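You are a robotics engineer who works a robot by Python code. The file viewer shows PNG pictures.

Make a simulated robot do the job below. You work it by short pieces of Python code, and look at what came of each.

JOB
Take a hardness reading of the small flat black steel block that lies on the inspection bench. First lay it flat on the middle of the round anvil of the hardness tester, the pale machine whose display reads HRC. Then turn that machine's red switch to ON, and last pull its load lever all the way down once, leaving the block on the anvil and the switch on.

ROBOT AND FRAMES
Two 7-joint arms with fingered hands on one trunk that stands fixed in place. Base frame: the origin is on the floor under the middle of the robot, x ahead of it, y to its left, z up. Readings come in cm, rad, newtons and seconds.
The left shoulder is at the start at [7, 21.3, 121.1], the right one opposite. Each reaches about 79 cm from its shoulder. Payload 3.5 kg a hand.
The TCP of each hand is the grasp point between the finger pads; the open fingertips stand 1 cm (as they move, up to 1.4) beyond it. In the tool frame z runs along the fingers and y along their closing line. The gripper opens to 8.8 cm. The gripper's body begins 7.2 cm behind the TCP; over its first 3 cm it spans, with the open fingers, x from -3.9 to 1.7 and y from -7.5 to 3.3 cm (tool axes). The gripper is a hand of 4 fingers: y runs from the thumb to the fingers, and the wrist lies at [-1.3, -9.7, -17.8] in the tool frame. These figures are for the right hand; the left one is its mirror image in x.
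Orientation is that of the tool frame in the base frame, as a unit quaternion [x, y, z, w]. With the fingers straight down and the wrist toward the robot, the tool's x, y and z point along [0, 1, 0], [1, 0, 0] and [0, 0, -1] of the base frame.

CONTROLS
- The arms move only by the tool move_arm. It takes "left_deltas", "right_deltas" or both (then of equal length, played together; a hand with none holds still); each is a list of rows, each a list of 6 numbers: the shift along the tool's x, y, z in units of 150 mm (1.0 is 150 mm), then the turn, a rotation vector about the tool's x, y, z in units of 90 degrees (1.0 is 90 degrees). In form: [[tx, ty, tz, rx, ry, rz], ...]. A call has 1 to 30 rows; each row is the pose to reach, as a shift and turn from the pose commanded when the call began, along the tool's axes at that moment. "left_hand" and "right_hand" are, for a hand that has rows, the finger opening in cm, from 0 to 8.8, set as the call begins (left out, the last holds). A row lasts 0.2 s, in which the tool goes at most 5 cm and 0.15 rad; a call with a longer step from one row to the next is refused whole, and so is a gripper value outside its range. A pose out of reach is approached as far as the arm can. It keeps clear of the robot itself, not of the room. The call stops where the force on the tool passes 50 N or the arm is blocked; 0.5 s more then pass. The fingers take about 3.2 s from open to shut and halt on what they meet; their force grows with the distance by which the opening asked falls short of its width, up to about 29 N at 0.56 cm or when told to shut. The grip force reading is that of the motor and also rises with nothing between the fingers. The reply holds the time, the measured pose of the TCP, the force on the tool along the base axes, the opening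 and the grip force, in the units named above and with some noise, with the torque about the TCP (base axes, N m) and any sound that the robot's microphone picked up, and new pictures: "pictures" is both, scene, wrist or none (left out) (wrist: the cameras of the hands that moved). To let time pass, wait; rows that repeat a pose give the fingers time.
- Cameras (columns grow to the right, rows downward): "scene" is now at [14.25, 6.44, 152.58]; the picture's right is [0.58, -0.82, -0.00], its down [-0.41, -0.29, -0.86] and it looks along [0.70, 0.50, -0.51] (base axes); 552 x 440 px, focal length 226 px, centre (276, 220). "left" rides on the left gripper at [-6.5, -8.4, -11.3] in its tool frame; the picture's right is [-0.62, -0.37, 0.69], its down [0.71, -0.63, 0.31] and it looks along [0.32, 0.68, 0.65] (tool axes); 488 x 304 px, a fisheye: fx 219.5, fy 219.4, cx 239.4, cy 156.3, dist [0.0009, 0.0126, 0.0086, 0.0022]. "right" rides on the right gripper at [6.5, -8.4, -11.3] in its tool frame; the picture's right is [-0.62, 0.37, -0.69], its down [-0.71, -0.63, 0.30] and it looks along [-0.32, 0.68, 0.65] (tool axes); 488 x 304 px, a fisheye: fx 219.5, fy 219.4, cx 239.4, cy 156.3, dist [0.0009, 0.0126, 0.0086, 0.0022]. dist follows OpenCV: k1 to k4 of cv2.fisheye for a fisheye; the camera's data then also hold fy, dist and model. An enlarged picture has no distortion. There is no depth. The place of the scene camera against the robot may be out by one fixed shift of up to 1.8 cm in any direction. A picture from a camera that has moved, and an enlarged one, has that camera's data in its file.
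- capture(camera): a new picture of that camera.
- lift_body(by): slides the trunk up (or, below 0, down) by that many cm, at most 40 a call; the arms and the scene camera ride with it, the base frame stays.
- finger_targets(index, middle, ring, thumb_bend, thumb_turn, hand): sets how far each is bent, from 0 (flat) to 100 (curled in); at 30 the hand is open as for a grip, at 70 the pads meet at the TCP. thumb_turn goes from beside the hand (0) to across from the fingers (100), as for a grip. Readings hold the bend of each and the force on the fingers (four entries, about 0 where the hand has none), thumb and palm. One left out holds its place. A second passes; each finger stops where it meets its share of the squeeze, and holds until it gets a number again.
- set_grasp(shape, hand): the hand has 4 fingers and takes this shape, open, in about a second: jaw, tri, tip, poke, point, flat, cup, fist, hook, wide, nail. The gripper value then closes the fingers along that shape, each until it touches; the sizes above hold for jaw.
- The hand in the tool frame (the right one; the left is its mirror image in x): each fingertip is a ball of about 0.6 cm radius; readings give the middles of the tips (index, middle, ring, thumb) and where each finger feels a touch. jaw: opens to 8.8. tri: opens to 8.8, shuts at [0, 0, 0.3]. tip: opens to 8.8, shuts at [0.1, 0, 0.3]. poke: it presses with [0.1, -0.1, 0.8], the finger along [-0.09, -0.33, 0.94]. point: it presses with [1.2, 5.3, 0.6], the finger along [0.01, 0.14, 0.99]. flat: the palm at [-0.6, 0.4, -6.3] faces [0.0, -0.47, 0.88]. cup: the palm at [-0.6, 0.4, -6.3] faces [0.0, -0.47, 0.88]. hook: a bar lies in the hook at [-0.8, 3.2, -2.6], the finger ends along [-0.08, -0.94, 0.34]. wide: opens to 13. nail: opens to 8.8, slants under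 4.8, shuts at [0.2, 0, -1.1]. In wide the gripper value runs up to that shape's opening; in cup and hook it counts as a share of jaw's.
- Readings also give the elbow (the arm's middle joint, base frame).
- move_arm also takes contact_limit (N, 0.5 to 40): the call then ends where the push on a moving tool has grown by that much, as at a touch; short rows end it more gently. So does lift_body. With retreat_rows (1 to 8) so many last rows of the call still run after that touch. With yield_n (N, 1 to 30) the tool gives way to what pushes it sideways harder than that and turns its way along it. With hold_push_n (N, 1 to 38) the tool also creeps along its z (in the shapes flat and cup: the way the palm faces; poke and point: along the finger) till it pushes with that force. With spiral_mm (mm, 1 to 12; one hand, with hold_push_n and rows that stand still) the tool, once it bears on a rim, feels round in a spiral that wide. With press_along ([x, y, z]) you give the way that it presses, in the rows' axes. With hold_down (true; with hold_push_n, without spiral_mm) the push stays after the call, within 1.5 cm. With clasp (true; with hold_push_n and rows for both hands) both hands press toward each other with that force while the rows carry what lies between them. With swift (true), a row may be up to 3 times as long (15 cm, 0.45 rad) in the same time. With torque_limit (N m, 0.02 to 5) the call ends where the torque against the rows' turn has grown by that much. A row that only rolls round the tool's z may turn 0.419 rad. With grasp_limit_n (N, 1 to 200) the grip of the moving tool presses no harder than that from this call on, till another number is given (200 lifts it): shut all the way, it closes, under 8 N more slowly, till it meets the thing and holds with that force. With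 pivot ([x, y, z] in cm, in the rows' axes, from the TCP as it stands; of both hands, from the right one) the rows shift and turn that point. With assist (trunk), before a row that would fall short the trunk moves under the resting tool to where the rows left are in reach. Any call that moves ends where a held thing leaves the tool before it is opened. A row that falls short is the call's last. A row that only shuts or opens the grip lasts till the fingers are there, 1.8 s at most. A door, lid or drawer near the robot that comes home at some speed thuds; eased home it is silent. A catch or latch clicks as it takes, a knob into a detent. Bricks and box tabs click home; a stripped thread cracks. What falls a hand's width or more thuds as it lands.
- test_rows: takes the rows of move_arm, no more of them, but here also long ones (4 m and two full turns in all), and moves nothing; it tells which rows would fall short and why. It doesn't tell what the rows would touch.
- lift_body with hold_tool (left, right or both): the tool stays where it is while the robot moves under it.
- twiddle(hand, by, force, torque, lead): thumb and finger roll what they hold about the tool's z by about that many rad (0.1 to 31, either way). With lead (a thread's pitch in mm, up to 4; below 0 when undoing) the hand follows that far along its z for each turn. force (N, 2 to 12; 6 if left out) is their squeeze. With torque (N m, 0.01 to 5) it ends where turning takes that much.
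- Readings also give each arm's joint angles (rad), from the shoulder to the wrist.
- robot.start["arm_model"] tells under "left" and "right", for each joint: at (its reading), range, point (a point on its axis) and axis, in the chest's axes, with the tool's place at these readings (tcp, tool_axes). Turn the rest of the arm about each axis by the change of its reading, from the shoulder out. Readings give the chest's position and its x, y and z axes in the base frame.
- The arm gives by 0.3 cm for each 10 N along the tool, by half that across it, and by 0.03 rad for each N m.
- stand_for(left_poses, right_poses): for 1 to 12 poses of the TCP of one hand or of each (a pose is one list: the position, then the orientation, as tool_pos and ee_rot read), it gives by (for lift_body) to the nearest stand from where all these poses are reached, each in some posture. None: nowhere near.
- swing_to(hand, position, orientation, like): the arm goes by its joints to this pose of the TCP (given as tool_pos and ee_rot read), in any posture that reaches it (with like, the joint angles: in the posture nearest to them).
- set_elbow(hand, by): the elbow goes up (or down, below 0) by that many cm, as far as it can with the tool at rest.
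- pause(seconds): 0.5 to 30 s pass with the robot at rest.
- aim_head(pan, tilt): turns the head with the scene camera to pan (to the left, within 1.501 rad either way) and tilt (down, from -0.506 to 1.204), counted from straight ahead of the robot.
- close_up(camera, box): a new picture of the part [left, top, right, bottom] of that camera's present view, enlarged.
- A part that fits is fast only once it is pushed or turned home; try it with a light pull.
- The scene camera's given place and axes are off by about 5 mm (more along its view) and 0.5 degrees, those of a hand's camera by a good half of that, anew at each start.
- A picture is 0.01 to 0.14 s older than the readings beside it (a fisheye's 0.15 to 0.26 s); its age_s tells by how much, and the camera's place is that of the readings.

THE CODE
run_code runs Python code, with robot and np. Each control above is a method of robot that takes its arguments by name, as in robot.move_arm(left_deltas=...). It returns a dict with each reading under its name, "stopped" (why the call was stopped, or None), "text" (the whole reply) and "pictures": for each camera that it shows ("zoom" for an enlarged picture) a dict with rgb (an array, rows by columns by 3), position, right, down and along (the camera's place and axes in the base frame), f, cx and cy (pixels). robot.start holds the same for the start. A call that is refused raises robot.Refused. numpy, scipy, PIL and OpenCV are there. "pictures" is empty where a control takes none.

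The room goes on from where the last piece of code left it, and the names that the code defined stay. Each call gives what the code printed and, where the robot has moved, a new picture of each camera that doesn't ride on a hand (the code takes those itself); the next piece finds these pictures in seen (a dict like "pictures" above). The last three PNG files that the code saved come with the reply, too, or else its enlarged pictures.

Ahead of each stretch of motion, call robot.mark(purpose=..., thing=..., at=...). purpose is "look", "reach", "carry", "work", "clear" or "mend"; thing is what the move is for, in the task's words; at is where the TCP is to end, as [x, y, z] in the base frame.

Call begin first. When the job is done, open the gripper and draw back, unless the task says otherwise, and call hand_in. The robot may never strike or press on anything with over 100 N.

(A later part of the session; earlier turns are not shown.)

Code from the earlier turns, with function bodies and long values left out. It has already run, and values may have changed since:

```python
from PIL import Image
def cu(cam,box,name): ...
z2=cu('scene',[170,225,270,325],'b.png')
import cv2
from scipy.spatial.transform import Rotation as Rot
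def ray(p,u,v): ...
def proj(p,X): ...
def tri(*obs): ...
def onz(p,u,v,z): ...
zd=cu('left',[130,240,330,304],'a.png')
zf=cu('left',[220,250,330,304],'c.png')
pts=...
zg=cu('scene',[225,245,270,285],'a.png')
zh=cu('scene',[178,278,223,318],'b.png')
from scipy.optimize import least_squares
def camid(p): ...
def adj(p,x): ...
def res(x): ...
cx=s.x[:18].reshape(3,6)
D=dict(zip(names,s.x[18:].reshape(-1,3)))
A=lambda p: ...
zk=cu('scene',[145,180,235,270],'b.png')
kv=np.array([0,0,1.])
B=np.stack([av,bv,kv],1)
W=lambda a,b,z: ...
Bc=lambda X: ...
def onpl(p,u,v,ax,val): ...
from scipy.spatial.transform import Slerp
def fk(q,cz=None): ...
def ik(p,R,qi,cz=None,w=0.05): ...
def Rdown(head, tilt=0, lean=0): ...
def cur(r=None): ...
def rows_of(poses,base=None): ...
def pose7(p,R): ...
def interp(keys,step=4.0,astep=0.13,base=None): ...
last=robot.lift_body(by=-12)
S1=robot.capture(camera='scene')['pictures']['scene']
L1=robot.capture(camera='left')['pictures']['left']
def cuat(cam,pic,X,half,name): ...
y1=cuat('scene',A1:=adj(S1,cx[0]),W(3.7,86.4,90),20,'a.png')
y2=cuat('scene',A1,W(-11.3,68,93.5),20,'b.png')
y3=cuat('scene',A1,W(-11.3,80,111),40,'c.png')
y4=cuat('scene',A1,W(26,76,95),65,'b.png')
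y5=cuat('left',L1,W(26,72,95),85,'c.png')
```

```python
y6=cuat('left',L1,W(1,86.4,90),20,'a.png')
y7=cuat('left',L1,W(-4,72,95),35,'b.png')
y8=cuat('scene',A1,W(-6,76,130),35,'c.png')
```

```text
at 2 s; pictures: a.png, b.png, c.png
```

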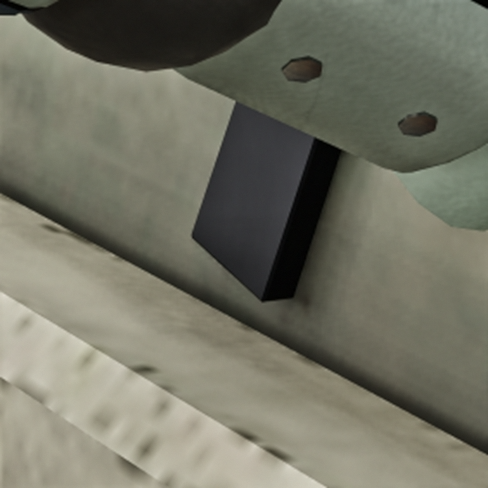

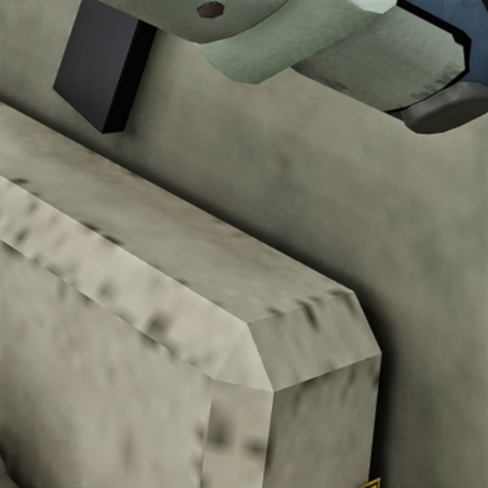

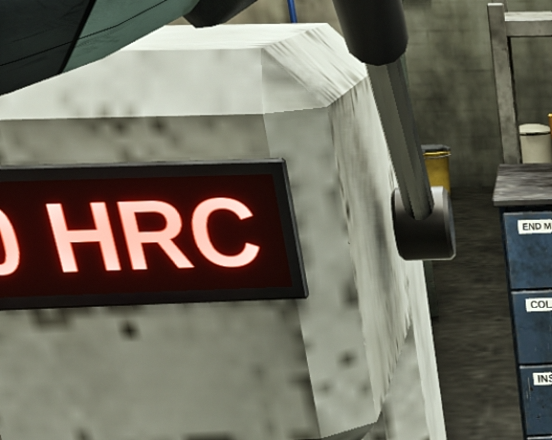

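```python
def camname(p):
    if 'cam' in p: return p['cam']
    pos=np.array(p['position'])
    if np.hypot(pos[0],pos[1])<22: return 'scene'
    if np.linalg.norm(pos[:2]-[38.58,8.27])<1: return 'right'
    return 'left'
CI={'scene':0,'left':1,'right':2}
def adj2(p,c):
    n=camname(p); x=c[CI[n]]
    C=np.stack([p['right'],p['down'],p['along']],1)
    C2=C@Rot.from_rotvec(x[3:6]).as_matrix()
    q={k:v for k,v in p.items()}; q['cam']=n
    q['position']=np.array(p['position'])+(x[:3] if n=='scene' else C@x[:3])
    q['right'],q['down'],q['along']=C2.T
    return q
pts['blkFLtop']+=[(y1,158,257),(y6,263,301)]
pts['blkFLbot']+=[(y1,163,293),(y6,293,298)]
pts['blkFRtop']+=[(y1,389,264)]
pts['blkFRbot']+=[(y1,392,300)]
pts['blkBLtop']=[(zg,164,169),(y1,182,193),(y6,191,237)]
pts['blkBRtop']=[(zg,375,177),(y1,406,199)]
pts['dot']+=[(y2,256,227)]
pts['yTL']+=[(y2,88,78)]
pts['yTR']+=[(y2,422,44)]
pts['yBR']+=[(y2,470,280),(y7,382,477)]
pts['yBL']=[(zh,160,308),(y2,156,316)]
pts['indent']=[(zk,298,224),(zd,217,358),(y3,269,180)]
pts['dTR']+=[(y8,285,159)]
pts['dBR']+=[(y8,308,298)]
pts['ball']+=[(y4,280,131),(y5,118.5,192.5)]
pts['FRt']+=[(y4,488,262),(y5,280,58)]
pts['FLt']+=[(y4,117,303)]
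pts['FLb']+=[(y4,119,350)]
pts['FRb']+=[(y4,478,309),(y5,304,79)]
pts['BLt']+=[(y4,87,122)]
pts['c1']=[(z2,303,260),(zf,296,323),(y7,273,391),(y1,37,400)]
pts['c2']=[(z2,324,245),(zf,277,286),(y7,247,323),(y1,95,360),(zg,93,417)]
pts['c3']=[(z2,313,326),(zf,344,308),(y7,381,353)]
pts['c4']=[(z2,333,308),(zf,328,275),(y7,354,291)]
def BA():
    global CX,D
    names=[k for k in pts if k not in('hubend','gripstart','anvil')]
    def res(x):
        r=[]
        c=x[:18].reshape(3,6); X=x[18:].reshape(-1,3)
        r+=list(c[0,:3]/1.0)+list(c[0,3:]/0.006)
        for i in (1,2): r+=list(c[i,:3]/0.25)+list(c[i,3:]/0.004)
        cache={}
        for n,P in zip(names,X):
            for p,u,v in pts[n]:
                if id(p) not in cache: cache[id(p)]=adj2(p,c)
                o,d=ray(cache[id(p)],u,v); e=P-o; L=np.linalg.norm(e)
                r+=list((e/L-d)/np.hypot(0.0015,0.08/L))
        D=dict(zip(names,X))
        r+=[(D['FLb'][2]-D['FRb'][2])/0.2,(D['FLb'][2]-D['blkFLbot'][2])/0.2,(D['blkFRbot'][2]-D['blkFLbot'][2])/0.1,(D['FLt'][2]-D['FRt'][2])/0.1,(D['FLt'][2]-D['BLt'][2])/0.1,(D['yTL'][2]-D['yTR'][2])/0.05,(D['yBL'][2]-D['yBR'][2])/0.05]
        r+=[(D[k][2]-D['blkFLtop'][2])/0.05 for k in('blkFRtop','blkBLtop','blkBRtop')]
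        return np.array(r)
    x0=np.concatenate([np.zeros(18)]+[tri(*pts[n])[0] for n in names])
    s=least_squares(res,x0,loss='soft_l1',f_scale=2)
    CX=s.x[:18].reshape(3,6); print(CX.round(4),s.cost)
    sd=np.sqrt(np.diag(np.linalg.inv(s.jac.T@s.jac)))[18:].reshape(-1,3)
    D=dict(zip(names,s.x[18:].reshape(-1,3)))
    for (k,v),e in zip(D.items(),sd): print(k,Bc(v),e.round(2))
np.set_printoptions(suppress=True)
BA()
A=lambda p: adj2(p,CX)
```

```text
[[-0.1962  0.7842 -1.1548  0.0035 -0.0055  0.0032]
 [-0.2223  0.0453  0.0292  0.0023  0.0042 -0.0004]
 [ 0.0759  0.2282  0.0545 -0.0001  0.0017 -0.0036]] 33.99235835277545
dot [-11.57  66.43  94.39] [0.3  0.42 0.45]
yTL [-15.7   69.63  97.27] [0.29 0.42 0.39]
yTR [-7.3  69.67 97.27] [0.3  0.39 0.39]
yBR [-7.3  69.67 88.68] [0.29 0.41 0.44]
indent [-11.6   80.91 112.87] [0.31 0.48 0.37]
dTR [ -5.02  73.92 132.44] [0.28 0.44 0.3 ]
dBR [ -5.14  73.97 127.47] [0.27 0.42 0.31]
ball [ 26.63  79.18 102.99] [0.41 0.34 0.43]
FRt [44.31 67.11 93.65] [0.39 0.28 0.41]
FLt [ 8.77 67.39 93.65] [0.3  0.33 0.4 ]
FLb [ 8.64 67.14 88.1 ] [0.3  0.34 0.4 ]
FRb [44.19 66.92 88.08] [0.4  0.29 0.43]
blkFLbot [-0.61 85.6  88.04] [0.34 0.43 0.4 ]
blkFLtop [-0.62 85.72 89.45] [0.33 0.43 0.4 ]
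blkFRtop [ 7.13 84.04 89.45] [0.36 0.4  0.4 ]
blkFRbot [ 7.16 83.86 88.04] [0.37 0.41 0.41]
BLt [  8.81 102.39  93.65] [0.47 0.51 0.41]
blkBLtop [ 0.2  89.49 89.45] [0.36 0.46 0.4 ]
blkBRtop [ 7.99 87.74 89.45] [0.41 0.44 0.4 ]
yBL [-15.86  69.72  88.68] [0.32 0.47 0.44]
c1 [-3.06 69.93 96.29] [0.29 0.39 0.41]
c2 [-1.65 71.68 95.84] [0.3  0.4  0.43]
c3 [-3.14 69.92 89.23] [0.3  0.45 0.56]
c4 [-1.57 71.37 89.29] [0.31 0.45 0.56]
at 2 s; pictures: none, as the robot has not moved
```

```python
anv=[(y3,204,352),(y3,400,320),(y3,297,379),(y3,313,288),(y3,240,307),(y3,370,355),(y3,230,374),(y3,370,294),
(zk,243,358),(zk,402,326),(zk,318,390),(zk,330,294),
(zd,246,330),(zd,272,286),(zd,282,395),(zd,305,345),(zf,35,385),(zf,82,314),(zf,146,420),(zf,54,470)]
def fitanv():
    def f(x): return [np.linalg.norm((lambda o,d:(B.T@(o+d*(x[2]-o[2])/d[2]))[:2])(*ray(A(p),u,v))-x[:2])-x[3] for p,u,v in anv]
    s=least_squares(f,[-11.3,80,104,5.5]); print(s.x.round(2),np.round(s.fun,2)); return s.x
AN=fitanv()
print('indent cyl',onpl(A(y3),236,130,1,80.9),onpl(A(y3),281,126,1,80.9),onpl(A(y3),244,142,1,80.9),onpl(A(y3),277,140,1,80.9))
print('head bottom front',onpl(A(y3),80,90,1,76.4),onpl(A(y3),351,76,1,76.4))
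def sim(ps,every=1):
    q=np.array(last['left_joint angles'])
    for i,(p,R) in enumerate(ps):
        q,e=ik(p,R,q,w=0.2); P=fk(q)[2]
        if i%every==0 or i==len(ps)-1: print(i,Bc(p).round(1),q.round(2),round(e,2),'el',Bc(P[3]).round(0),'j5',Bc(P[4]).round(0),'j6',Bc(P[5]).round(0))
from scipy.interpolate import CubicSpline
def smooth(keys,n,base=None,ease=True):
    # spline through key poses, eased in time
    p0,R0_=base or cur()
    P=np.array([p0]+[k[0] for k in keys]); Rs=Rot.from_matrix([R0_]+[k[1] for k in keys])
    dl=np.linalg.norm(np.diff(P,axis=0),axis=1); da=(Rs[:-1].inv()*Rs[1:]).magnitude()*30
    s=np.concatenate([[0],np.cumsum(np.maximum(np.maximum(dl,da),1e-3))]); s/=s[-1]
    from scipy.interpolate import PchipInterpolator
    cs=PchipInterpolator(s,P@B); sl=Slerp(s,Rs)
    t=np.arange(1,n+1)/n
    if ease: t=0.5*t+0.5*(3*t**2-2*t**3)
    t=np.clip(t,0,1)
    return [(B@cs(x),sl(x).as_matrix()) for x in t]
def steps(ps,base=None):
    a=[base or cur()]+ps
    return max(np.linalg.norm(a[i+1][0]-a[i][0]) for i in range(len(ps))),max(Rot.from_matrix(a[i][1].T@a[i+1][1]).magnitude() for i in range(len(ps)))
Rg=Rdown(77.5,16,4)
ps=smooth([(W(9,68,108),Rdown(68,10,4)),(W(4.5,83,98.5),Rg)],16)
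print(steps(ps)); sim(ps)
print(robot.test_rows(left_deltas=rows_of(ps))['text'])
```

```text
[-11.57  80.78 103.46   5.36] [-0.01  0.12  0.01  0.03  0.17  0.02 -0.08 -0.14 -0.04  0.11  0.39  0.09
 -0.04 -0.02  0.11 -0.24 -0.01 -0.1  -0.18 -0.19]
indent cyl [-12.7  80.9 115.8] [-10.4   80.9  115.86] [-12.44  80.9  115.1 ] [-10.75  80.9  115.1 ]
head bottom front [-18.09  76.4  119.87] [ -5.61  76.4  119.8 ]
(np.float64(3.715320331295999), 0.05593718492870093)
0 [ 19.2  51.2 128.4] [ 2.96  0.19  0.45  1.19  0.98 -0.99 -0.68] 0.0 el [ -8.  29. 137.] j5 [ 10.  38. 146.] j6 [ 12.  45. 146.]
1 [ 18.3  52.3 126.5] [ 2.97  0.25  0.49  1.28  1.02 -0.89 -0.68] 0.0 el [ -9.  30. 137.] j5 [ 10.  39. 145.] j6 [ 11.  46. 144.]
2 [ 17.2  53.6 124.3] [ 2.97  0.32  0.52  1.37  1.04 -0.78 -0.66] 0.0 el [-11.  31. 137.] j5 [  9.  40. 144.] j6 [ 10.  46. 142.]
3 [ 15.9  55.3 121.9] [ 2.97  0.37  0.5   1.46  1.03 -0.68 -0.62] 0.0 el [-12.  32. 136.] j5 [  8.  41. 142.] j6 [ 10.  47. 140.]
4 [ 14.6  57.2 119.4] [ 2.96  0.42  0.48  1.53  1.02 -0.58 -0.59] 0.0 el [-13.  33. 136.] j5 [  7.  42. 140.] j6 [  9.  49. 137.]
5 [ 13.3  59.2 116.8] [ 2.94  0.46  0.44  1.59  1.01 -0.49 -0.56] 0.0 el [-13.  34. 135.] j5 [  7.  44. 137.] j6 [  8.  50. 134.]
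6 [ 12.   61.6 114.2] [ 2.9   0.5   0.4   1.62  1.   -0.4  -0.54] 0.0 el [-13.  36. 134.] j5 [  6.  46. 135.] j6 [  8.  52. 132.]
7 [ 10.8  64.  111.7] [ 2.86  0.53  0.36  1.62  0.98 -0.31 -0.53] 0.0 el [-13.  37. 133.] j5 [  6.  48. 133.] j6 [  7.  54. 129.]
8 [  9.6  66.5 109.3] [ 2.8   0.55  0.33  1.61  0.96 -0.24 -0.52] 0.0 el [-13.  38. 132.] j5 [  6.  50. 131.] j6 [  7.  56. 126.]
9 [  8.6  69.1 107.1] [ 2.73  0.57  0.29  1.56  0.93 -0.19 -0.52] 0.0 el [-12.  40. 131.] j5 [  6.  52. 128.] j6 [  6.  58. 124.]
10 [  7.6  71.8 105.1] [ 2.65  0.57  0.26  1.48  0.9  -0.17 -0.54] 0.0 el [-11.  41. 130.] j5 [  6.  55. 127.] j6 [  6.  61. 122.]
11 [  6.7  74.4 103.2] [ 2.56  0.57  0.24  1.38  0.86 -0.17 -0.57] 0.0 el [-10.  42. 129.] j5 [  6.  58. 125.] j6 [  6.  63. 120.]
12 [  6.   77.  101.7] [ 2.47  0.56  0.23  1.26  0.83 -0.18 -0.59] 0.0 el [ -8.  44. 127.] j5 [  6.  60. 123.] j6 [  6.  66. 119.]
13 [  5.4  79.4 100.4] [ 2.37  0.55  0.21  1.13  0.8  -0.22 -0.6 ] 0.0 el [ -7.  45. 125.] j5 [  6.  62. 121.] j6 [  6.  68. 117.]
14 [ 4.9 81.4 99.3] [ 2.27  0.53  0.2   1.    0.77 -0.26 -0.61] 0.0 el [ -5.  45. 124.] j5 [  7.  64. 120.] j6 [  6.  70. 116.]
15 [ 4.5 83.  98.5] [ 2.19  0.52  0.19  0.87  0.74 -0.32 -0.62] 0.0 el [ -4.  46. 122.] j5 [  7.  65. 119.] j6 [  6.  72. 115.]
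every row is in reach
left fingertips at the last pose, as now bent (base frame): [[66.4, 57.6, 98.6], [65.7, 58.8, 98.9], [65.0, 59.8, 99.6], [57.8, 52.7, 98.1]]
at 2 s; pictures: scene
```

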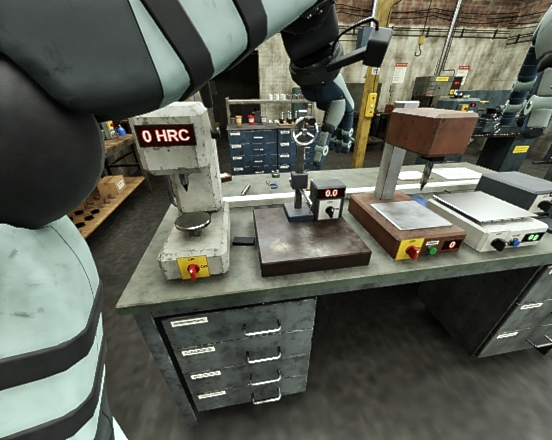

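```python
def brief(r):
    p,R=cur(r)
    print('stopped',r['stopped'],'| t',r['clock'],'| tcp',Bc(p),'| F',Bc(r['left_ft_force']),'T',Bc(r['left_wrist_torque']),'| w',r['left_width'],'g',r['left_gripper_force'])
    print(' bend',r['left_bend'],'ff',r['left_finger forces'],'tips',r['left_fingertips'])
    print(' tips bench',[list(map(float,Bc(p+R@np.array(t)))) for t in r['left_fingertips']])
    print(' q',r['left_joint angles'],'elbow',Bc(r['left_elbow']),'chest',r['chest position'])
    for l in r['text'].split('\n'):
        if not (l.startswith(('left_','right_','chest','trunk','head','clock'))) or 'touch' in l: print('  >',l)
def go(ps,**kw):
    global last
    last=robot.move_arm(left_deltas=rows_of(ps),**kw); brief(last); return last
robot.mark(purpose='reach',thing='small flat black steel block',at=list(map(float,W(4.2,86.6,89.5).round(1))))
last=robot.set_grasp(shape='tri',hand='left'); brief(last)
Rg=Rdown(77.5,18,3)
ps=smooth([(W(9,68,108),Rdown(68,11,4)),(W(4.3,85.3,96.0),Rg)],16)
print(steps(ps))
r=go(ps,left_hand=6.5)
L2=robot.capture(camera='left')['pictures']['left']
S2=robot.capture(camera='scene')['pictures']['scene']
Image.fromarray(L2['rgb']).resize((976,608),Image.LANCZOS).save('a.png')
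x1=cuat('left',L2,W(3.7,86.7,89.4),70,'b.png')
x2=cuat('scene',A(S2),W(3.7,86.7,94),45,'c.png')
```

```text
stopped None | t 3.0 | tcp [ 19.98  50.44 129.91] | F [ 0.   -0.28 -0.2 ] T [-0.03  0.01 -0.01] | w 8.65 g 0.1
 bend [31.0, 30.0, 93.0, 30.0, 97.0] ff [0.1, 0.0, 0.1, 0.0, 0.0, 0.1] tips [[-0.69, 4.89, 0.18], [0.69, 5.02, 0.24], [2.08, -0.69, -4.4], [0.0, -5.0, 0.16]]
 tips bench [[23.92, 53.41, 129.72], [23.04, 54.48, 129.66], [18.02, 51.42, 134.31], [16.46, 46.89, 129.76]]
 q [2.957, 0.141, 0.428, 1.107, 0.972, -1.077, -0.709] elbow [ -6.75  27.73 137.61] chest [0.25, 0.21, 109.14]
(np.float64(3.9546285665966057), 0.06073503110218984)
stopped None | t 7.5 | tcp [ 4.32 85.27 96.17] | F [-0.92 -0.22 -0.1 ] T [0.01 0.01 0.02] | w 6.56 g 0.2
 bend [41.0, 41.0, 95.0, 40.0, 99.0] ff [0.0, 0.0, 0.0, 0.0, 0.0, 0.0] tips [[-0.74, 3.81, 0.28], [0.69, 3.77, 0.28], [2.1, -0.58, -4.69], [0.01, -3.9, 0.31]]
 tips bench [[5.75, 88.88, 95.89], [4.41, 89.11, 96.32], [3.59, 84.55, 101.24], [3.38, 81.51, 95.66]]
 q [2.019, 0.485, 0.176, 0.646, 0.712, -0.415, -0.656] elbow [ -2.13  47.09 117.82] chest [0.3, 0.12, 109.17]
  > left joints allow a turn about the tool's z of: [0.524, -0.349]
at 7 s; pictures: scene, a.png, b.png, c.png
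```

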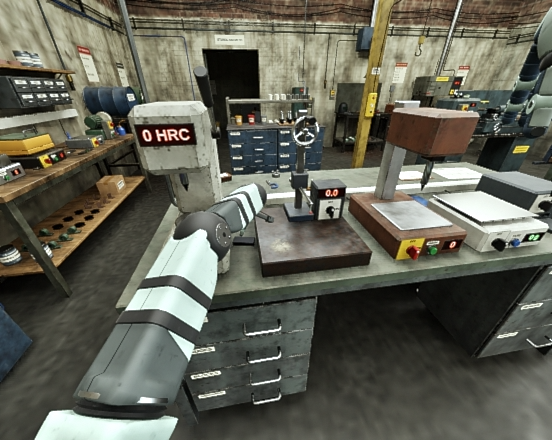

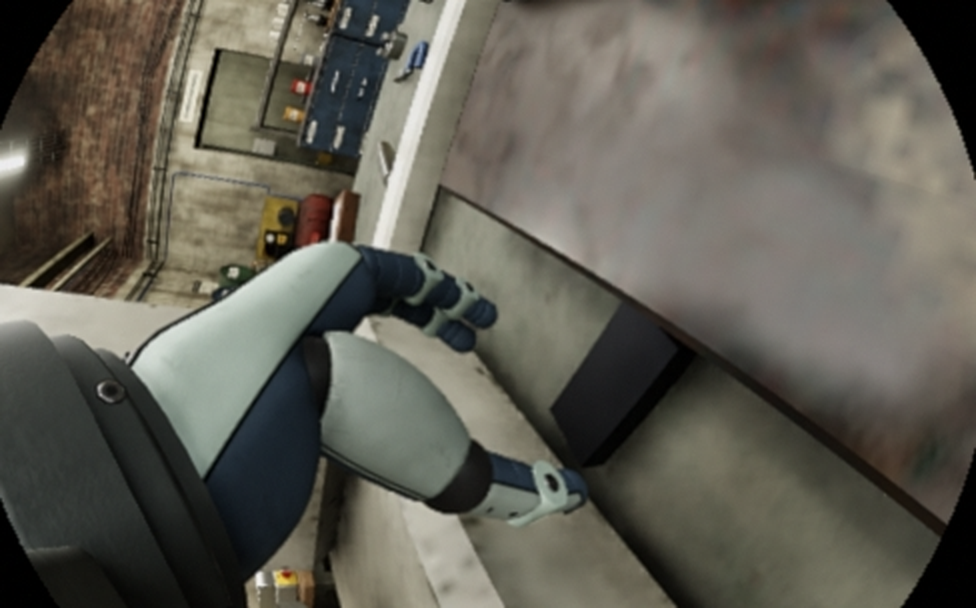

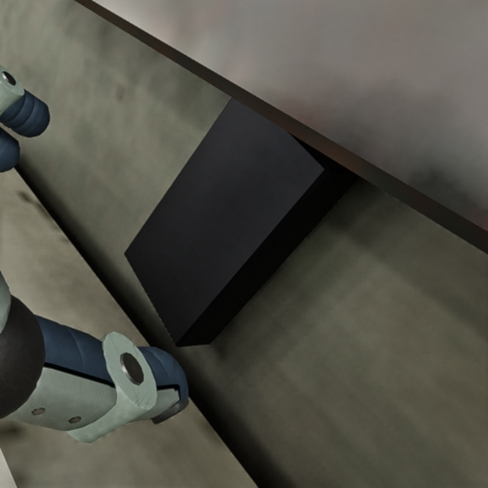

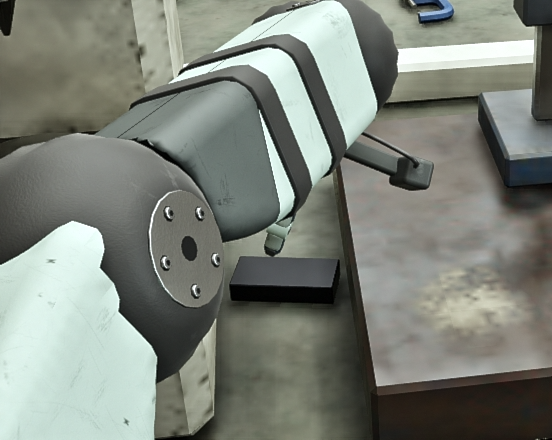

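```python
pts['blkBLtop']+=[(x1,124,254)]
pts['blkFLtop']+=[(x1,177,347),(x2,229.5,284)]
pts['blkFLbot']+=[(x1,210,344)]
pts['blkFRtop']+=[(x1,326,168),(x2,332,287)]
pts['BLt']+=[(L2,220,92.5)]
BA()
p,R=cur()
def overlay(pic,Ps,name,gamma=0.6,scale=2):
    im=(255*(pic['rgb']/255.)**gamma).astype(np.uint8)
    im=cv2.resize(im,None,fx=scale,fy=scale,interpolation=cv2.INTER_CUBIC)
    for P in Ps:
        u,v=proj(A(pic),P); cv2.circle(im,(int(u*scale),int(v*scale)),3,(255,0,0),1)
    Image.fromarray(im).save(name)
tips=lambda: [cur()[0]+cur()[1]@np.array(t) for t in last['left_fingertips']]
blk=[D[k] for k in D if k.startswith('blk')]
overlay(x1,tips()+blk,'a.png'); overlay(x2,tips()+blk,'b.png'); overlay(L2,tips()+blk,'c.png')
print('plate edge',[onpl(A(x1),u,v,2,D['FLt'][2]) for u,v in [(110,0),(300,124),(487,240)]])
```

```text
[[-0.1316  0.7564 -1.1291  0.0035 -0.0056  0.0031]
 [-0.2343  0.0421  0.0362  0.003   0.0047  0.0002]
 [ 0.0743  0.2398  0.0706  0.      0.002  -0.0034]] 34.928479389531105
dot [-11.51  66.44  94.43] [0.22 0.34 0.41]
yTL [-15.64  69.63  97.31] [0.21 0.32 0.35]
yTR [-7.24 69.67 97.31] [0.22 0.3  0.35]
yBR [-7.23 69.67 88.73] [0.22 0.32 0.4 ]
indent [-11.54  80.92 112.9 ] [0.25 0.41 0.33]
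dTR [ -4.96  73.91 132.47] [0.23 0.41 0.27]
dBR [ -5.08  73.96 127.5 ] [0.21 0.37 0.28]
ball [ 26.65  79.1  103.08] [0.34 0.28 0.39]
FRt [44.25 66.99 93.84] [0.29 0.24 0.32]
FLt [ 8.83 67.28 93.84] [0.22 0.24 0.31]
FLb [ 8.68 67.12 88.16] [0.22 0.24 0.33]
FRb [44.19 66.87 88.17] [0.32 0.25 0.36]
blkFLbot [-0.54 85.59 88.08] [0.21 0.26 0.3 ]
blkFLtop [-0.55 85.66 89.53] [0.2  0.25 0.29]
blkFRtop [ 7.18 84.02 89.53] [0.21 0.23 0.29]
blkFRbot [ 7.21 83.86 88.07] [0.26 0.28 0.32]
BLt [  8.83 102.19  93.87] [0.33 0.37 0.3 ]
blkBLtop [ 0.28 89.43 89.53] [0.21 0.27 0.29]
blkBRtop [ 8.05 87.69 89.53] [0.28 0.29 0.29]
yBL [-15.79  69.72  88.73] [0.25 0.39 0.4 ]
c1 [-3.   69.92 96.35] [0.22 0.31 0.37]
c2 [-1.59 71.66 95.9 ] [0.23 0.32 0.39]
c3 [-3.08 69.91 89.3 ] [0.23 0.37 0.52]
c4 [-1.51 71.35 89.36] [0.24 0.37 0.53]
plate edge [array([ 9.18, 89.78, 93.84]), array([ 8.9 , 82.29, 93.84]), array([ 8.84, 78.59, 93.84])]
at 7 s; pictures: a.png, b.png, c.png
```

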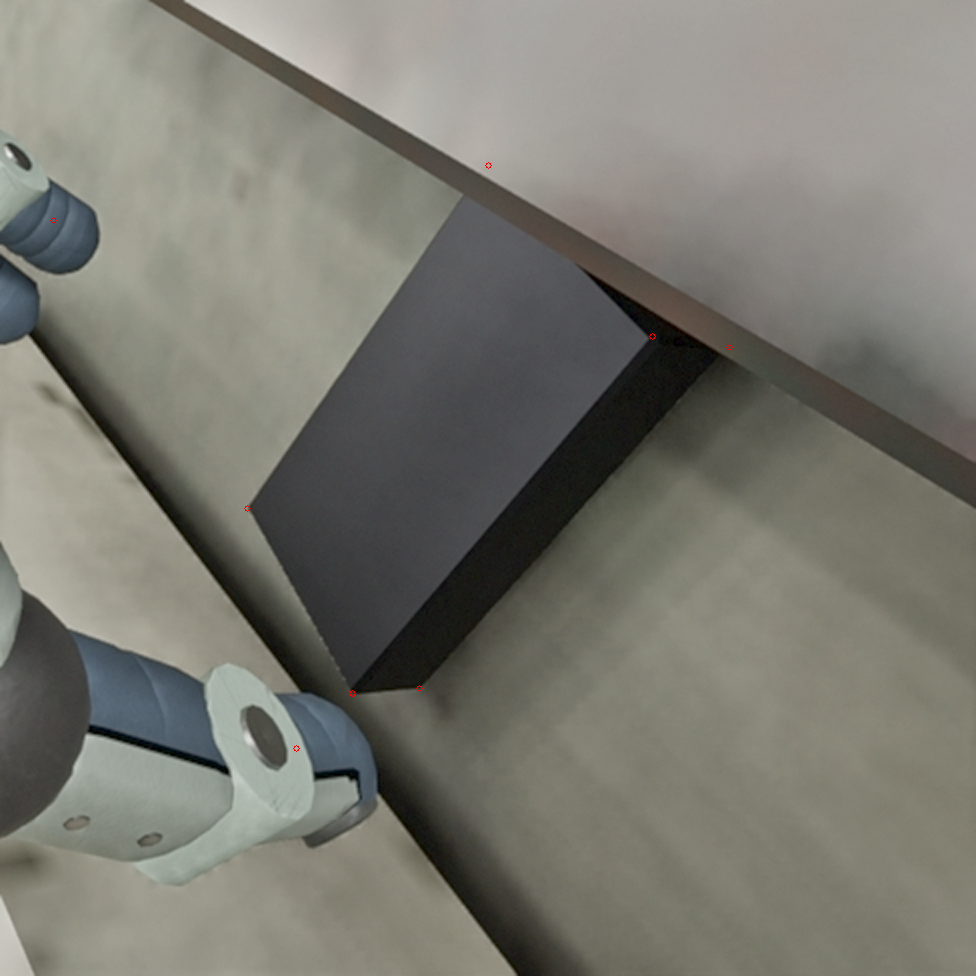

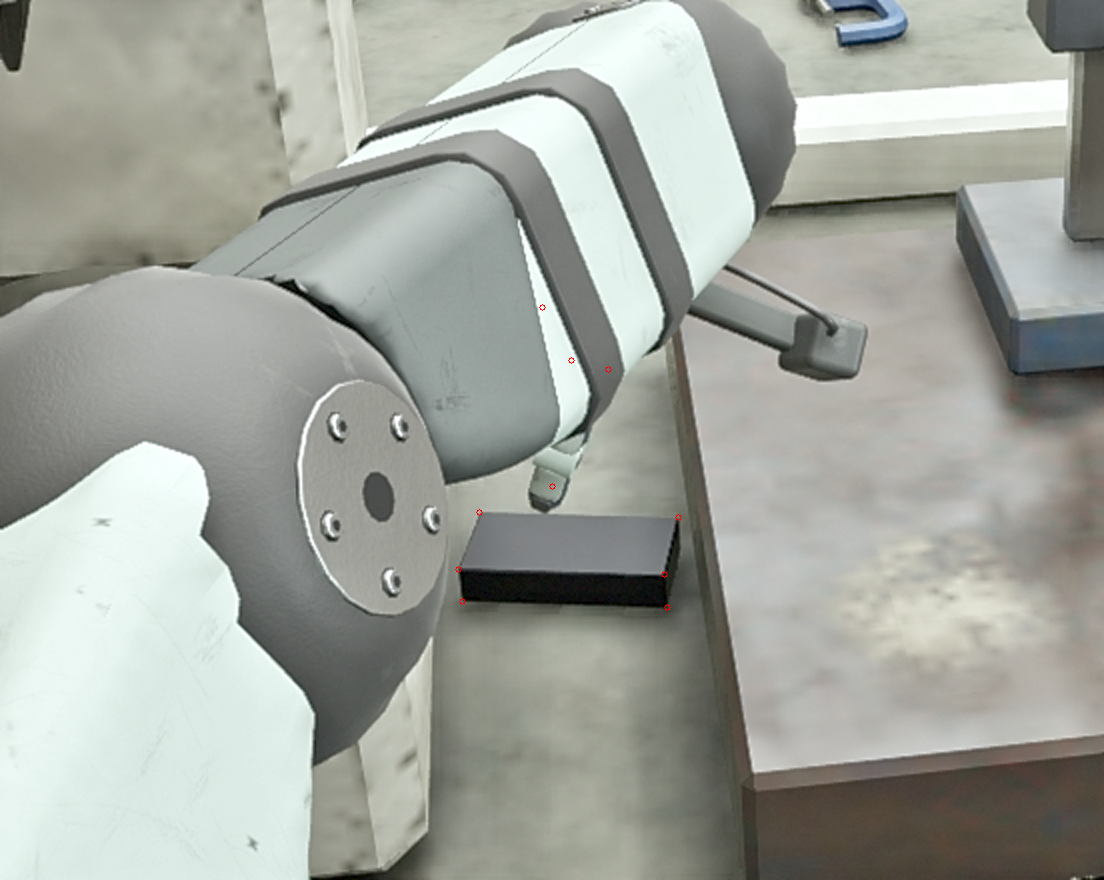

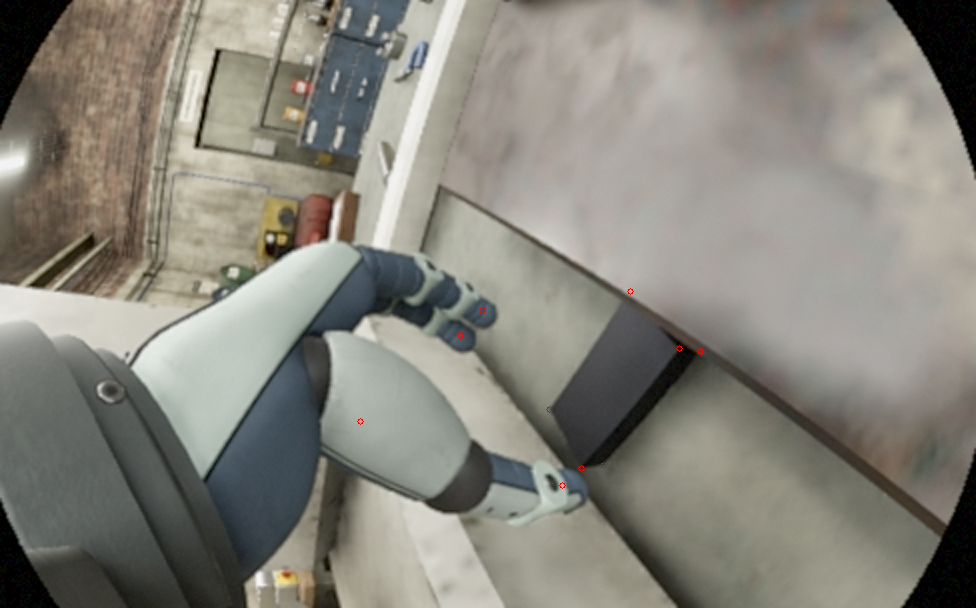

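```python
Cb=np.mean([D[k] for k in('blkFLtop','blkFRtop','blkBLtop','blkBRtop')],0)
ub=W(np.cos(np.radians(-12.5)),np.sin(np.radians(-12.5)),0)
Rg=Rdown(77.5,18,2)
Cg=Cb+0.2*ub; Cg[2]=88.08+0.9
pg=Cg-Rg@np.array([0,-0.05,0.3]); print(Bc(pg))
ps=smooth([(pg+[0,0,3.0],Rg),(pg,Rg)],9)
t=robot.test_rows(left_deltas=rows_of(ps))['text']; print(t)
if 'every row is in reach' in t:
    r=go(ps,contact_limit=3,left_hand=5.8)
    L3=robot.capture(camera='left')['pictures']['left']
    overlay(L3,tips()+blk,'a.png')
    x3=cuat('scene',A(S2),W(3.7,86.7,94),35,'b.png')
```

```text
[ 4.03 86.68 89.27]
every row is in reach
left fingertips at the last pose, as now bent (base frame): [[67.8, 59.8, 88.8], [67.1, 60.9, 89.3], [63.4, 58.3, 94.3], [61.0, 56.3, 88.8]]
stopped None | t 11.4 | tcp [ 4.   86.59 89.16] | F [ 0.36 -0.49  0.5 ] T [-0.02 -0.04  0.  ] | w 5.54 g 0.0
 bend [44.0, 44.0, 95.0, 46.0, 99.0] ff [0.0, 0.0, 0.1, 0.0, 0.0, 0.1] tips [[-0.66, 3.57, 0.35], [0.69, 3.53, 0.35], [2.09, -0.51, -4.57], [0.0, -3.5, 0.24]]
 tips bench [[5.29, 89.97, 88.74], [4.03, 90.2, 89.16], [3.3, 86.05, 94.13], [3.17, 83.19, 88.82]]
 q [1.777, 0.475, 0.152, 0.449, 0.588, -0.48, -0.567] elbow [ -0.97  48.04 111.4 ] chest [0.34, 0.14, 109.17]
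  > left joints allow a turn about the tool's z of: [0.349, -0.175]
at 11 s; pictures: scene, a.png, b.png
```

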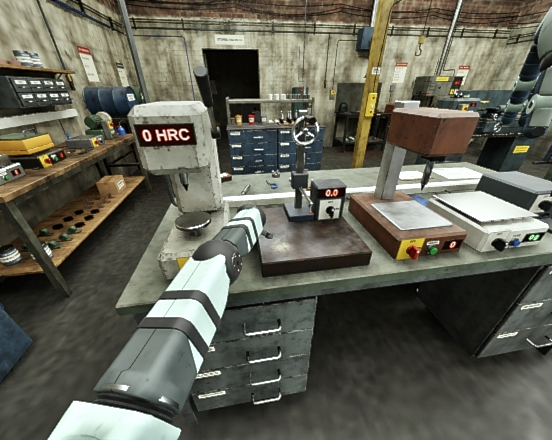

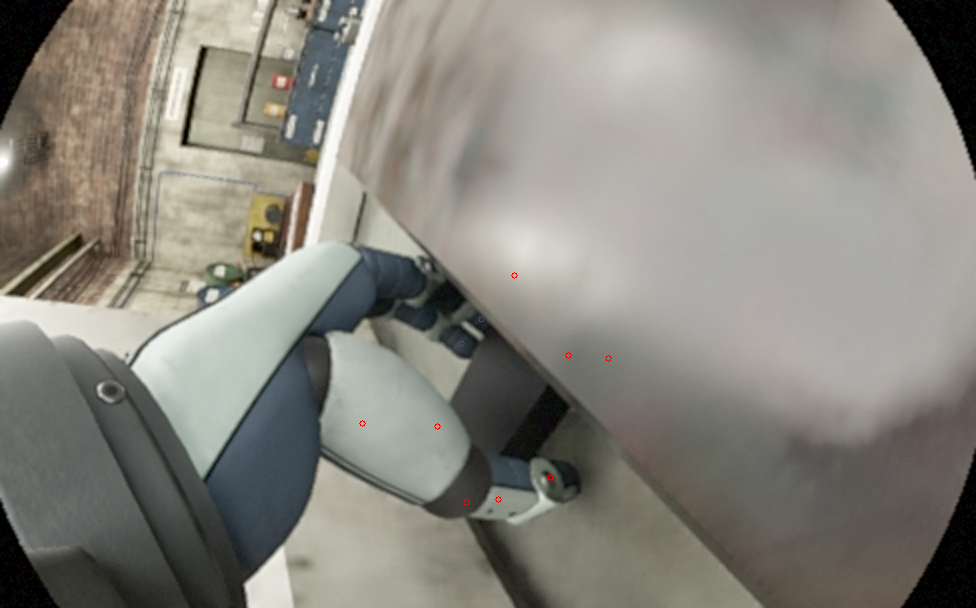

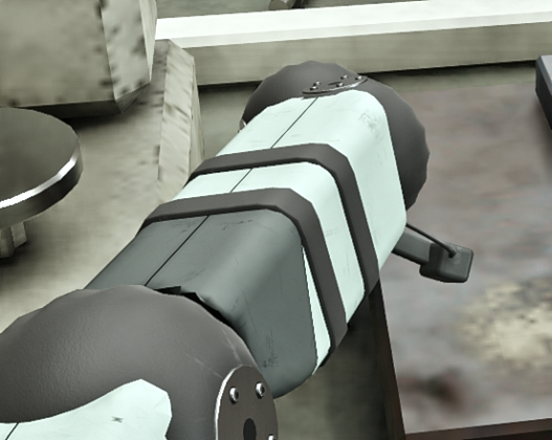

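```python
Z=[[0,0,0,0,0,0]]
last=robot.move_arm(left_deltas=Z,left_hand=0,grasp_limit_n=16); brief(last)
L4=robot.capture(camera='left')['pictures']['left']
x4=cuat('left',L4,Cb,60,None)
overlay(x4,tips()+blk,'a.png')
```

```text
stopped None | t 13.3 | tcp [ 3.98 86.59 89.15] | F [ 0.21  0.21 -1.3 ] T [-0.01 -0.   -0.04] | w 3.5 g 15.6
 bend [52.0, 52.0, 98.0, 56.0, 100.0] ff [7.7, 7.2, 0.1, 0.1, 14.3, 0.1] tips [[-0.62, 2.53, 0.22], [0.75, 2.51, 0.3], [2.07, -0.62, -5.02], [0.06, -2.22, 0.15]]
 tips bench [[5.05, 88.96, 88.83], [3.74, 89.22, 89.18], [3.41, 85.91, 94.54], [3.4, 84.45, 88.95]]
 q [1.777, 0.475, 0.152, 0.449, 0.588, -0.482, -0.567] elbow [ -0.97  48.04 111.4 ] chest [0.35, 0.14, 109.17]
  > left_touch: [[-0.69, 2.14, 0.36], [0.84, 2.21, 0.29], -, [-0.06, -1.8, 0.12]]
  > left joints allow a turn about the tool's z of: [0.349, -0.175]
at 13 s; pictures: scene, a.png
```

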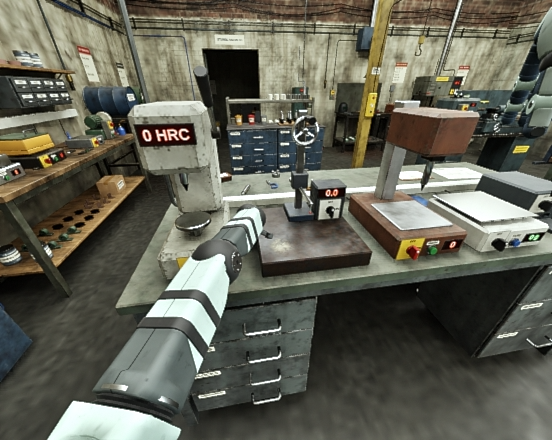

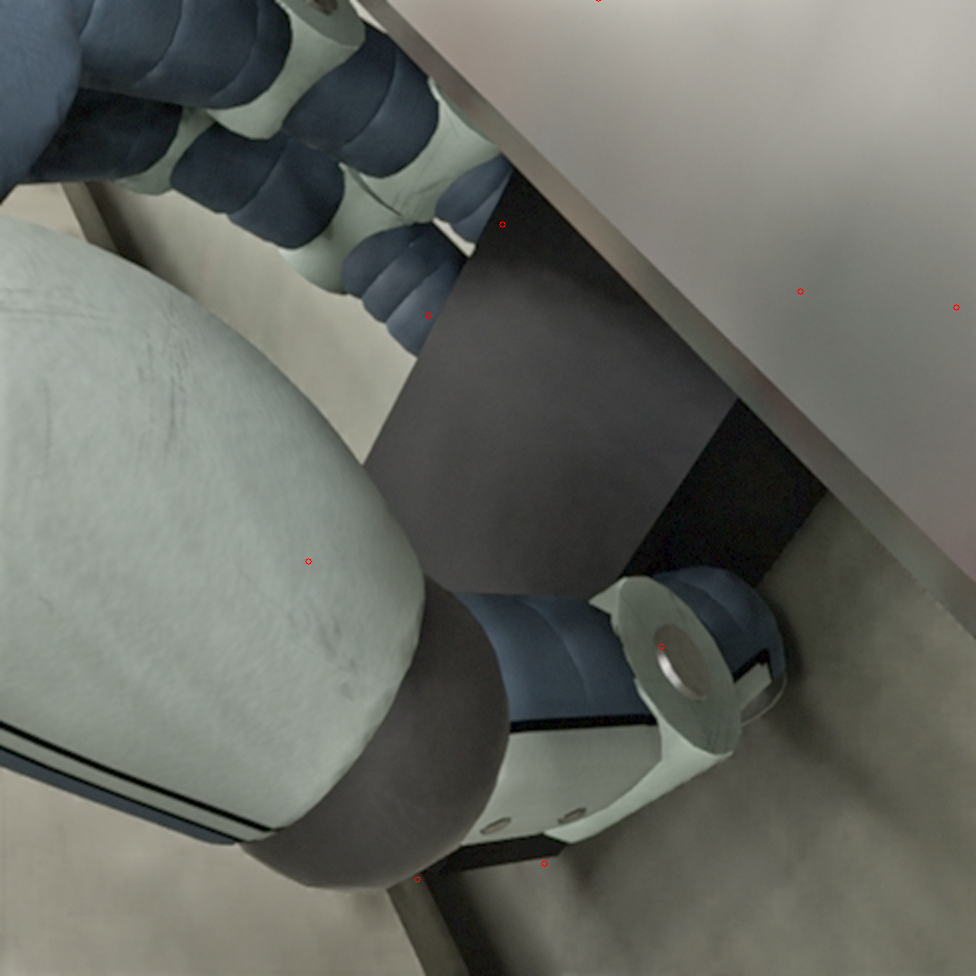

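```python
AN=fitanv()
pG,RG=cur()
# block in the tool frame
Rb=np.stack([ub,np.cross(kv,ub),kv],1); cb=Cb-[0,0,0.72]
cbT=RG.T@(cb-pG); RbT=RG.T@Rb; print(cbT)
Hp=62; Rp=Rdown(Hp,35,2); up=W(np.sin(np.radians(Hp)),-np.cos(np.radians(Hp)),0)
Can=W(-11.52,80.85,AN[2])
pin=np.array([0,0.17,0.25])
def tcp_at(C,R): return C-R@pin
pre=tcp_at(Can+4.0*up+[0,0,3.2],Rp)
keys=[(pG+W(0,-0.3,4),RG),(W(3.3,83.8,101),Rdown(74,21,2)),(W(-1,80,106.4),Rdown(68,28,2)),(pre,Rp)]
ps=smooth(keys,20); print(steps(ps)); sim(ps,2)
t=robot.test_rows(left_deltas=rows_of(ps))['text']; print(t)
if 'every row is in reach' in t:
    robot.mark(purpose='carry',thing='small flat black steel block',at=list(map(float,tcp_at(Can+0.2*up+[0,0,0.9],Rp).round(1))))
    r=go(ps)
    L5=robot.capture(camera='left')['pictures']['left']
    def blkpts():
        p,R=cur(); return [p+R@(cbT+RbT@np.array([sx*3.97,sy*1.9,sz*0.72])) for sx in(-1,1) for sy in(-1,1) for sz in(-1,1)]
    circ=[Can+W(AN[3]*np.cos(t),AN[3]*np.sin(t),0) for t in np.arange(0,6.28,0.3)]+[Can,D['indent']]
    overlay(L5,tips()+blkpts()+circ,'a.png')
    x5=cuat('left',L5,cur()[0],95,None); overlay(x5,blkpts()+circ,'b.png')
    x6=cuat('scene',A(S2),Can+[0,0,5],35,'c.png')
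```

```text
[-11.51  80.78 103.5    5.35] [-0.    0.12  0.01  0.03  0.17  0.02 -0.08 -0.14 -0.03  0.11  0.38  0.09
 -0.04 -0.01  0.11 -0.24 -0.02 -0.09 -0.18 -0.2 ]
[0.14160418 0.04142608 0.40470823]
(np.float64(1.9227293421243143), 0.034070909712974204)
0 [ 4.  86.6 89.9] [ 1.75  0.46  0.11  0.39  0.57 -0.54 -0.55] 0.0 el [ -1.  48. 111.] j5 [  7.  69. 109.] j6 [  6.  76. 107.]
2 [ 4.  86.4 92. ] [ 1.81  0.46  0.11  0.42  0.6  -0.55 -0.58] 0.0 el [ -1.  48. 113.] j5 [  7.  69. 111.] j6 [  6.  75. 109.]
4 [ 4.  86.  94.6] [ 1.89  0.46  0.11  0.48  0.64 -0.54 -0.63] 0.0 el [ -1.  48. 115.] j5 [  8.  68. 114.] j6 [  6.  75. 112.]
6 [ 3.8 85.2 97.7] [ 2.02  0.47  0.11  0.61  0.69 -0.49 -0.68] 0.0 el [ -2.  47. 118.] j5 [  7.  67. 117.] j6 [  6.  74. 115.]
8 [  3.4  83.9 100.7] [ 2.15  0.47  0.1   0.74  0.73 -0.45 -0.73] 0.0 el [ -3.  46. 121.] j5 [  7.  66. 120.] j6 [  6.  73. 117.]
10 [  2.2  82.3 103.6] [ 2.31  0.48  0.08  0.91  0.77 -0.38 -0.79] 0.0 el [ -5.  45. 125.] j5 [  6.  64. 123.] j6 [  5.  71. 120.]
12 [  0.1  80.5 105.9] [ 2.47  0.5   0.05  1.09  0.79 -0.31 -0.85] 0.0 el [ -7.  43. 128.] j5 [  4.  62. 125.] j6 [  3.  68. 122.]
14 [ -2.2  79.6 106.6] [ 2.57  0.53  0.    1.22  0.78 -0.23 -0.9 ] 0.0 el [ -9.  42. 129.] j5 [  2.  61. 126.] j6 [  1.  67. 122.]
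16 [ -4.7  79.  106.8] [ 2.67  0.57 -0.05  1.33  0.76 -0.17 -0.96] 0.0 el [-12.  41. 130.] j5 [ -0.  60. 126.] j6 [ -2.  66. 122.]
18 [ -7.   78.8 106.9] [ 2.74  0.6  -0.1   1.39  0.73 -0.12 -1.02] 0.0 el [-14.  41. 130.] j5 [ -3.  60. 126.] j6 [ -4.  66. 122.]
19 [ -7.9  78.8 106.9] [ 2.76  0.62 -0.12  1.41  0.72 -0.1  -1.05] 0.0 el [-14.  40. 130.] j5 [ -4.  59. 126.] j6 [ -5.  65. 122.]
every row is in reach
left fingertips at the last pose, as now bent (base frame): [[52.8, 61.5, 106.4], [52.5, 62.6, 107.3], [49.9, 59.8, 112.2], [48.2, 60.6, 106.7]]
stopped None | t 18.3 | tcp [ -7.86  78.88 106.92] | F [ 0.92  0.07 -3.3 ] T [-0.01 -0.    0.  ] | w 3.38 g 15.4
 bend [52.0, 53.0, 100.0, 55.0, 100.0] ff [7.1, 7.1, 0.0, 0.0, 14.2, 0.0] tips [[-0.62, 2.53, 0.22], [0.68, 2.48, 0.33], [2.15, -0.34, -5.49], [0.06, -2.22, 0.15]]
 tips bench [[-6.34, 80.95, 106.47], [-7.37, 81.42, 107.12], [-6.91, 77.78, 112.64], [-9.01, 76.98, 106.76]]
 q [2.78, 0.654, -0.061, 1.408, 0.792, -0.075, -1.082] elbow [-15.44  40.56 129.75] chest [0.27, 0.34, 109.18]
  > left_touch: [[-0.66, 2.15, 0.27], [0.68, 2.15, 0.38], -, [0.07, -1.84, 0.2]]
  > left joints allow a turn about the tool's z of: [1.222, -1.571]
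at 18 s; pictures: scene, a.png, b.png, c.png
```

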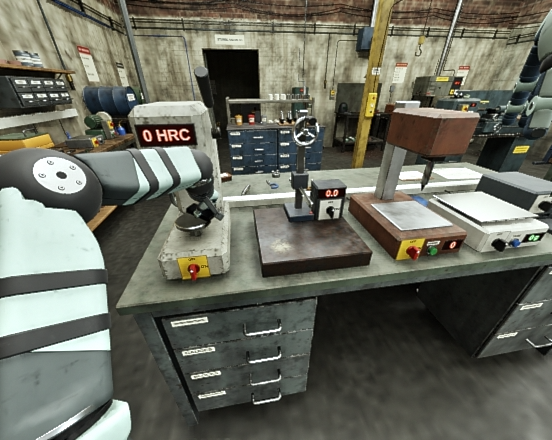

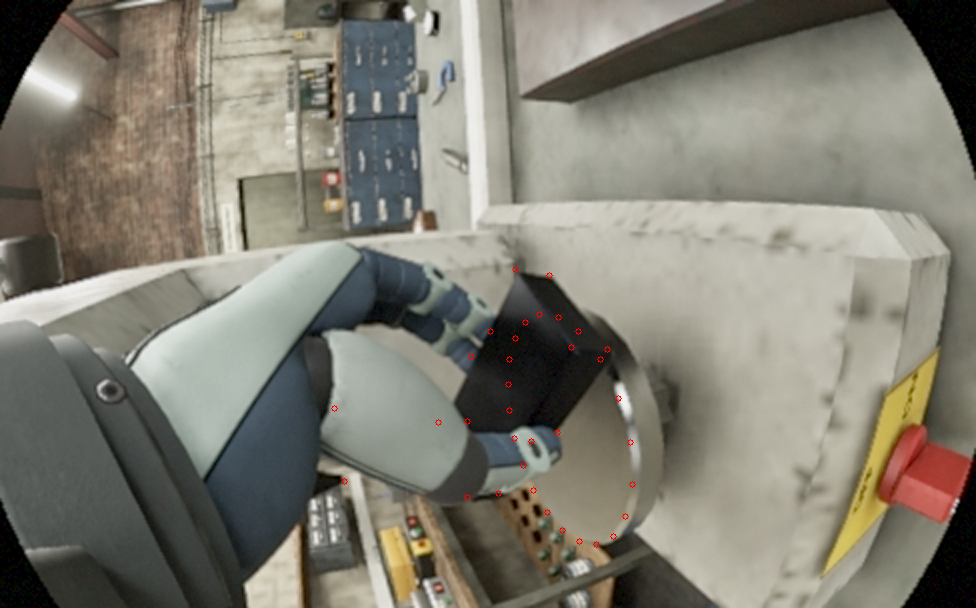

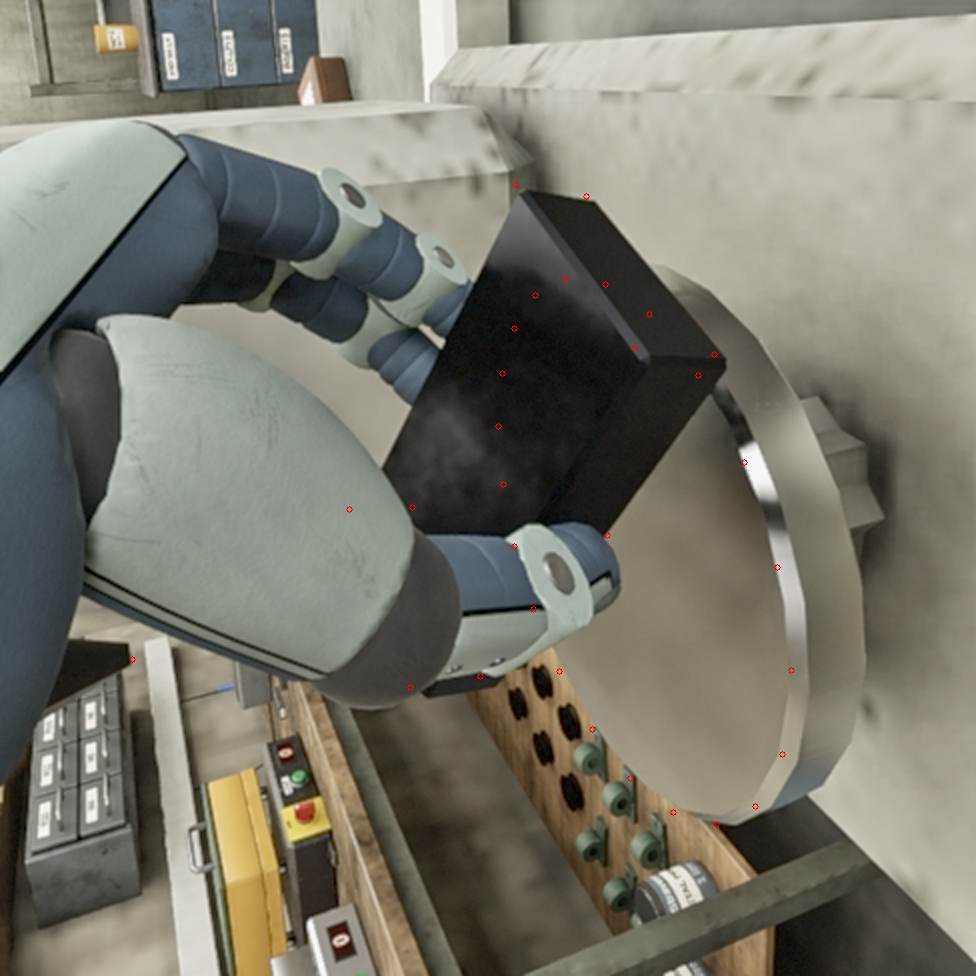

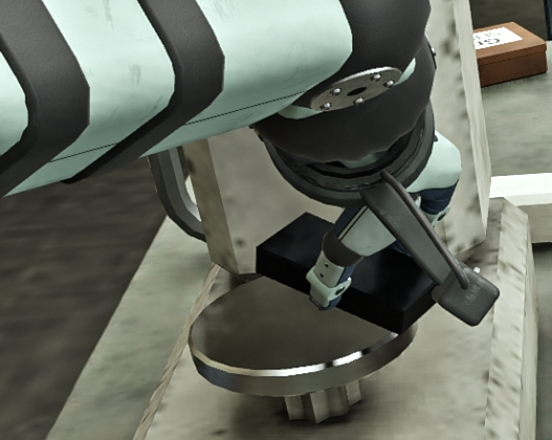

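```python
x7=cuat('left',L5,W(-11.5,68,93),62,'c.png')
keys=[(tcp_at(Can+0.7*up+[0,0,2.3],Rp),Rp),(tcp_at(Can+0.1*up+[0,0,0.85],Rp),Rp)]
ps=smooth(keys,14)
r=go(ps,contact_limit=11)
L6=robot.capture(camera='left')['pictures']['left']
def flatpts():
    Rb=np.stack([up,np.cross(kv,up),kv],1); return [Can+Rb@np.array([sx*3.97,sy*1.9,sz]) for sx in(-1,1) for sy in(-1,1) for sz in(0,1.44)]
x8=cuat('left',L6,cur()[0],95,None); overlay(x8,flatpts()+circ,'a.png')
x9=cuat('scene',A(S2),Can+[0,0,3],28,None); overlay(x9,flatpts(),'b.png')
```

```text
stopped None | t 21.4 | tcp [-11.35  80.42 104.8 ] | F [ 0.71 -0.42 -0.5 ] T [-0.01 -0.08 -0.01] | w 3.38 g 15.8
 bend [53.0, 52.0, 100.0, 55.0, 100.0] ff [9.1, 6.8, 0.1, 0.0, 14.4, 0.0] tips [[-0.62, 2.53, 0.22], [0.68, 2.48, 0.33], [2.15, -0.34, -5.49], [0.06, -2.22, 0.15]]
 tips bench [[-9.8, 82.49, 104.36], [-10.83, 82.95, 105.01], [-10.37, 79.27, 110.51], [-12.52, 78.54, 104.63]]
 q [2.784, 0.733, -0.133, 1.379, 0.71, -0.045, -1.155] elbow [-17.16  41.19 128.63] chest [0.23, 0.32, 109.18]
  > left_touch: [[-0.73, 2.22, 0.38], [0.66, 2.17, 0.26], -, [-0.04, -1.82, 0.24]]
  > left joints allow a turn about the tool's z of: [1.222, -1.571]
at 21 s; pictures: scene, c.png, a.png, b.png
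```

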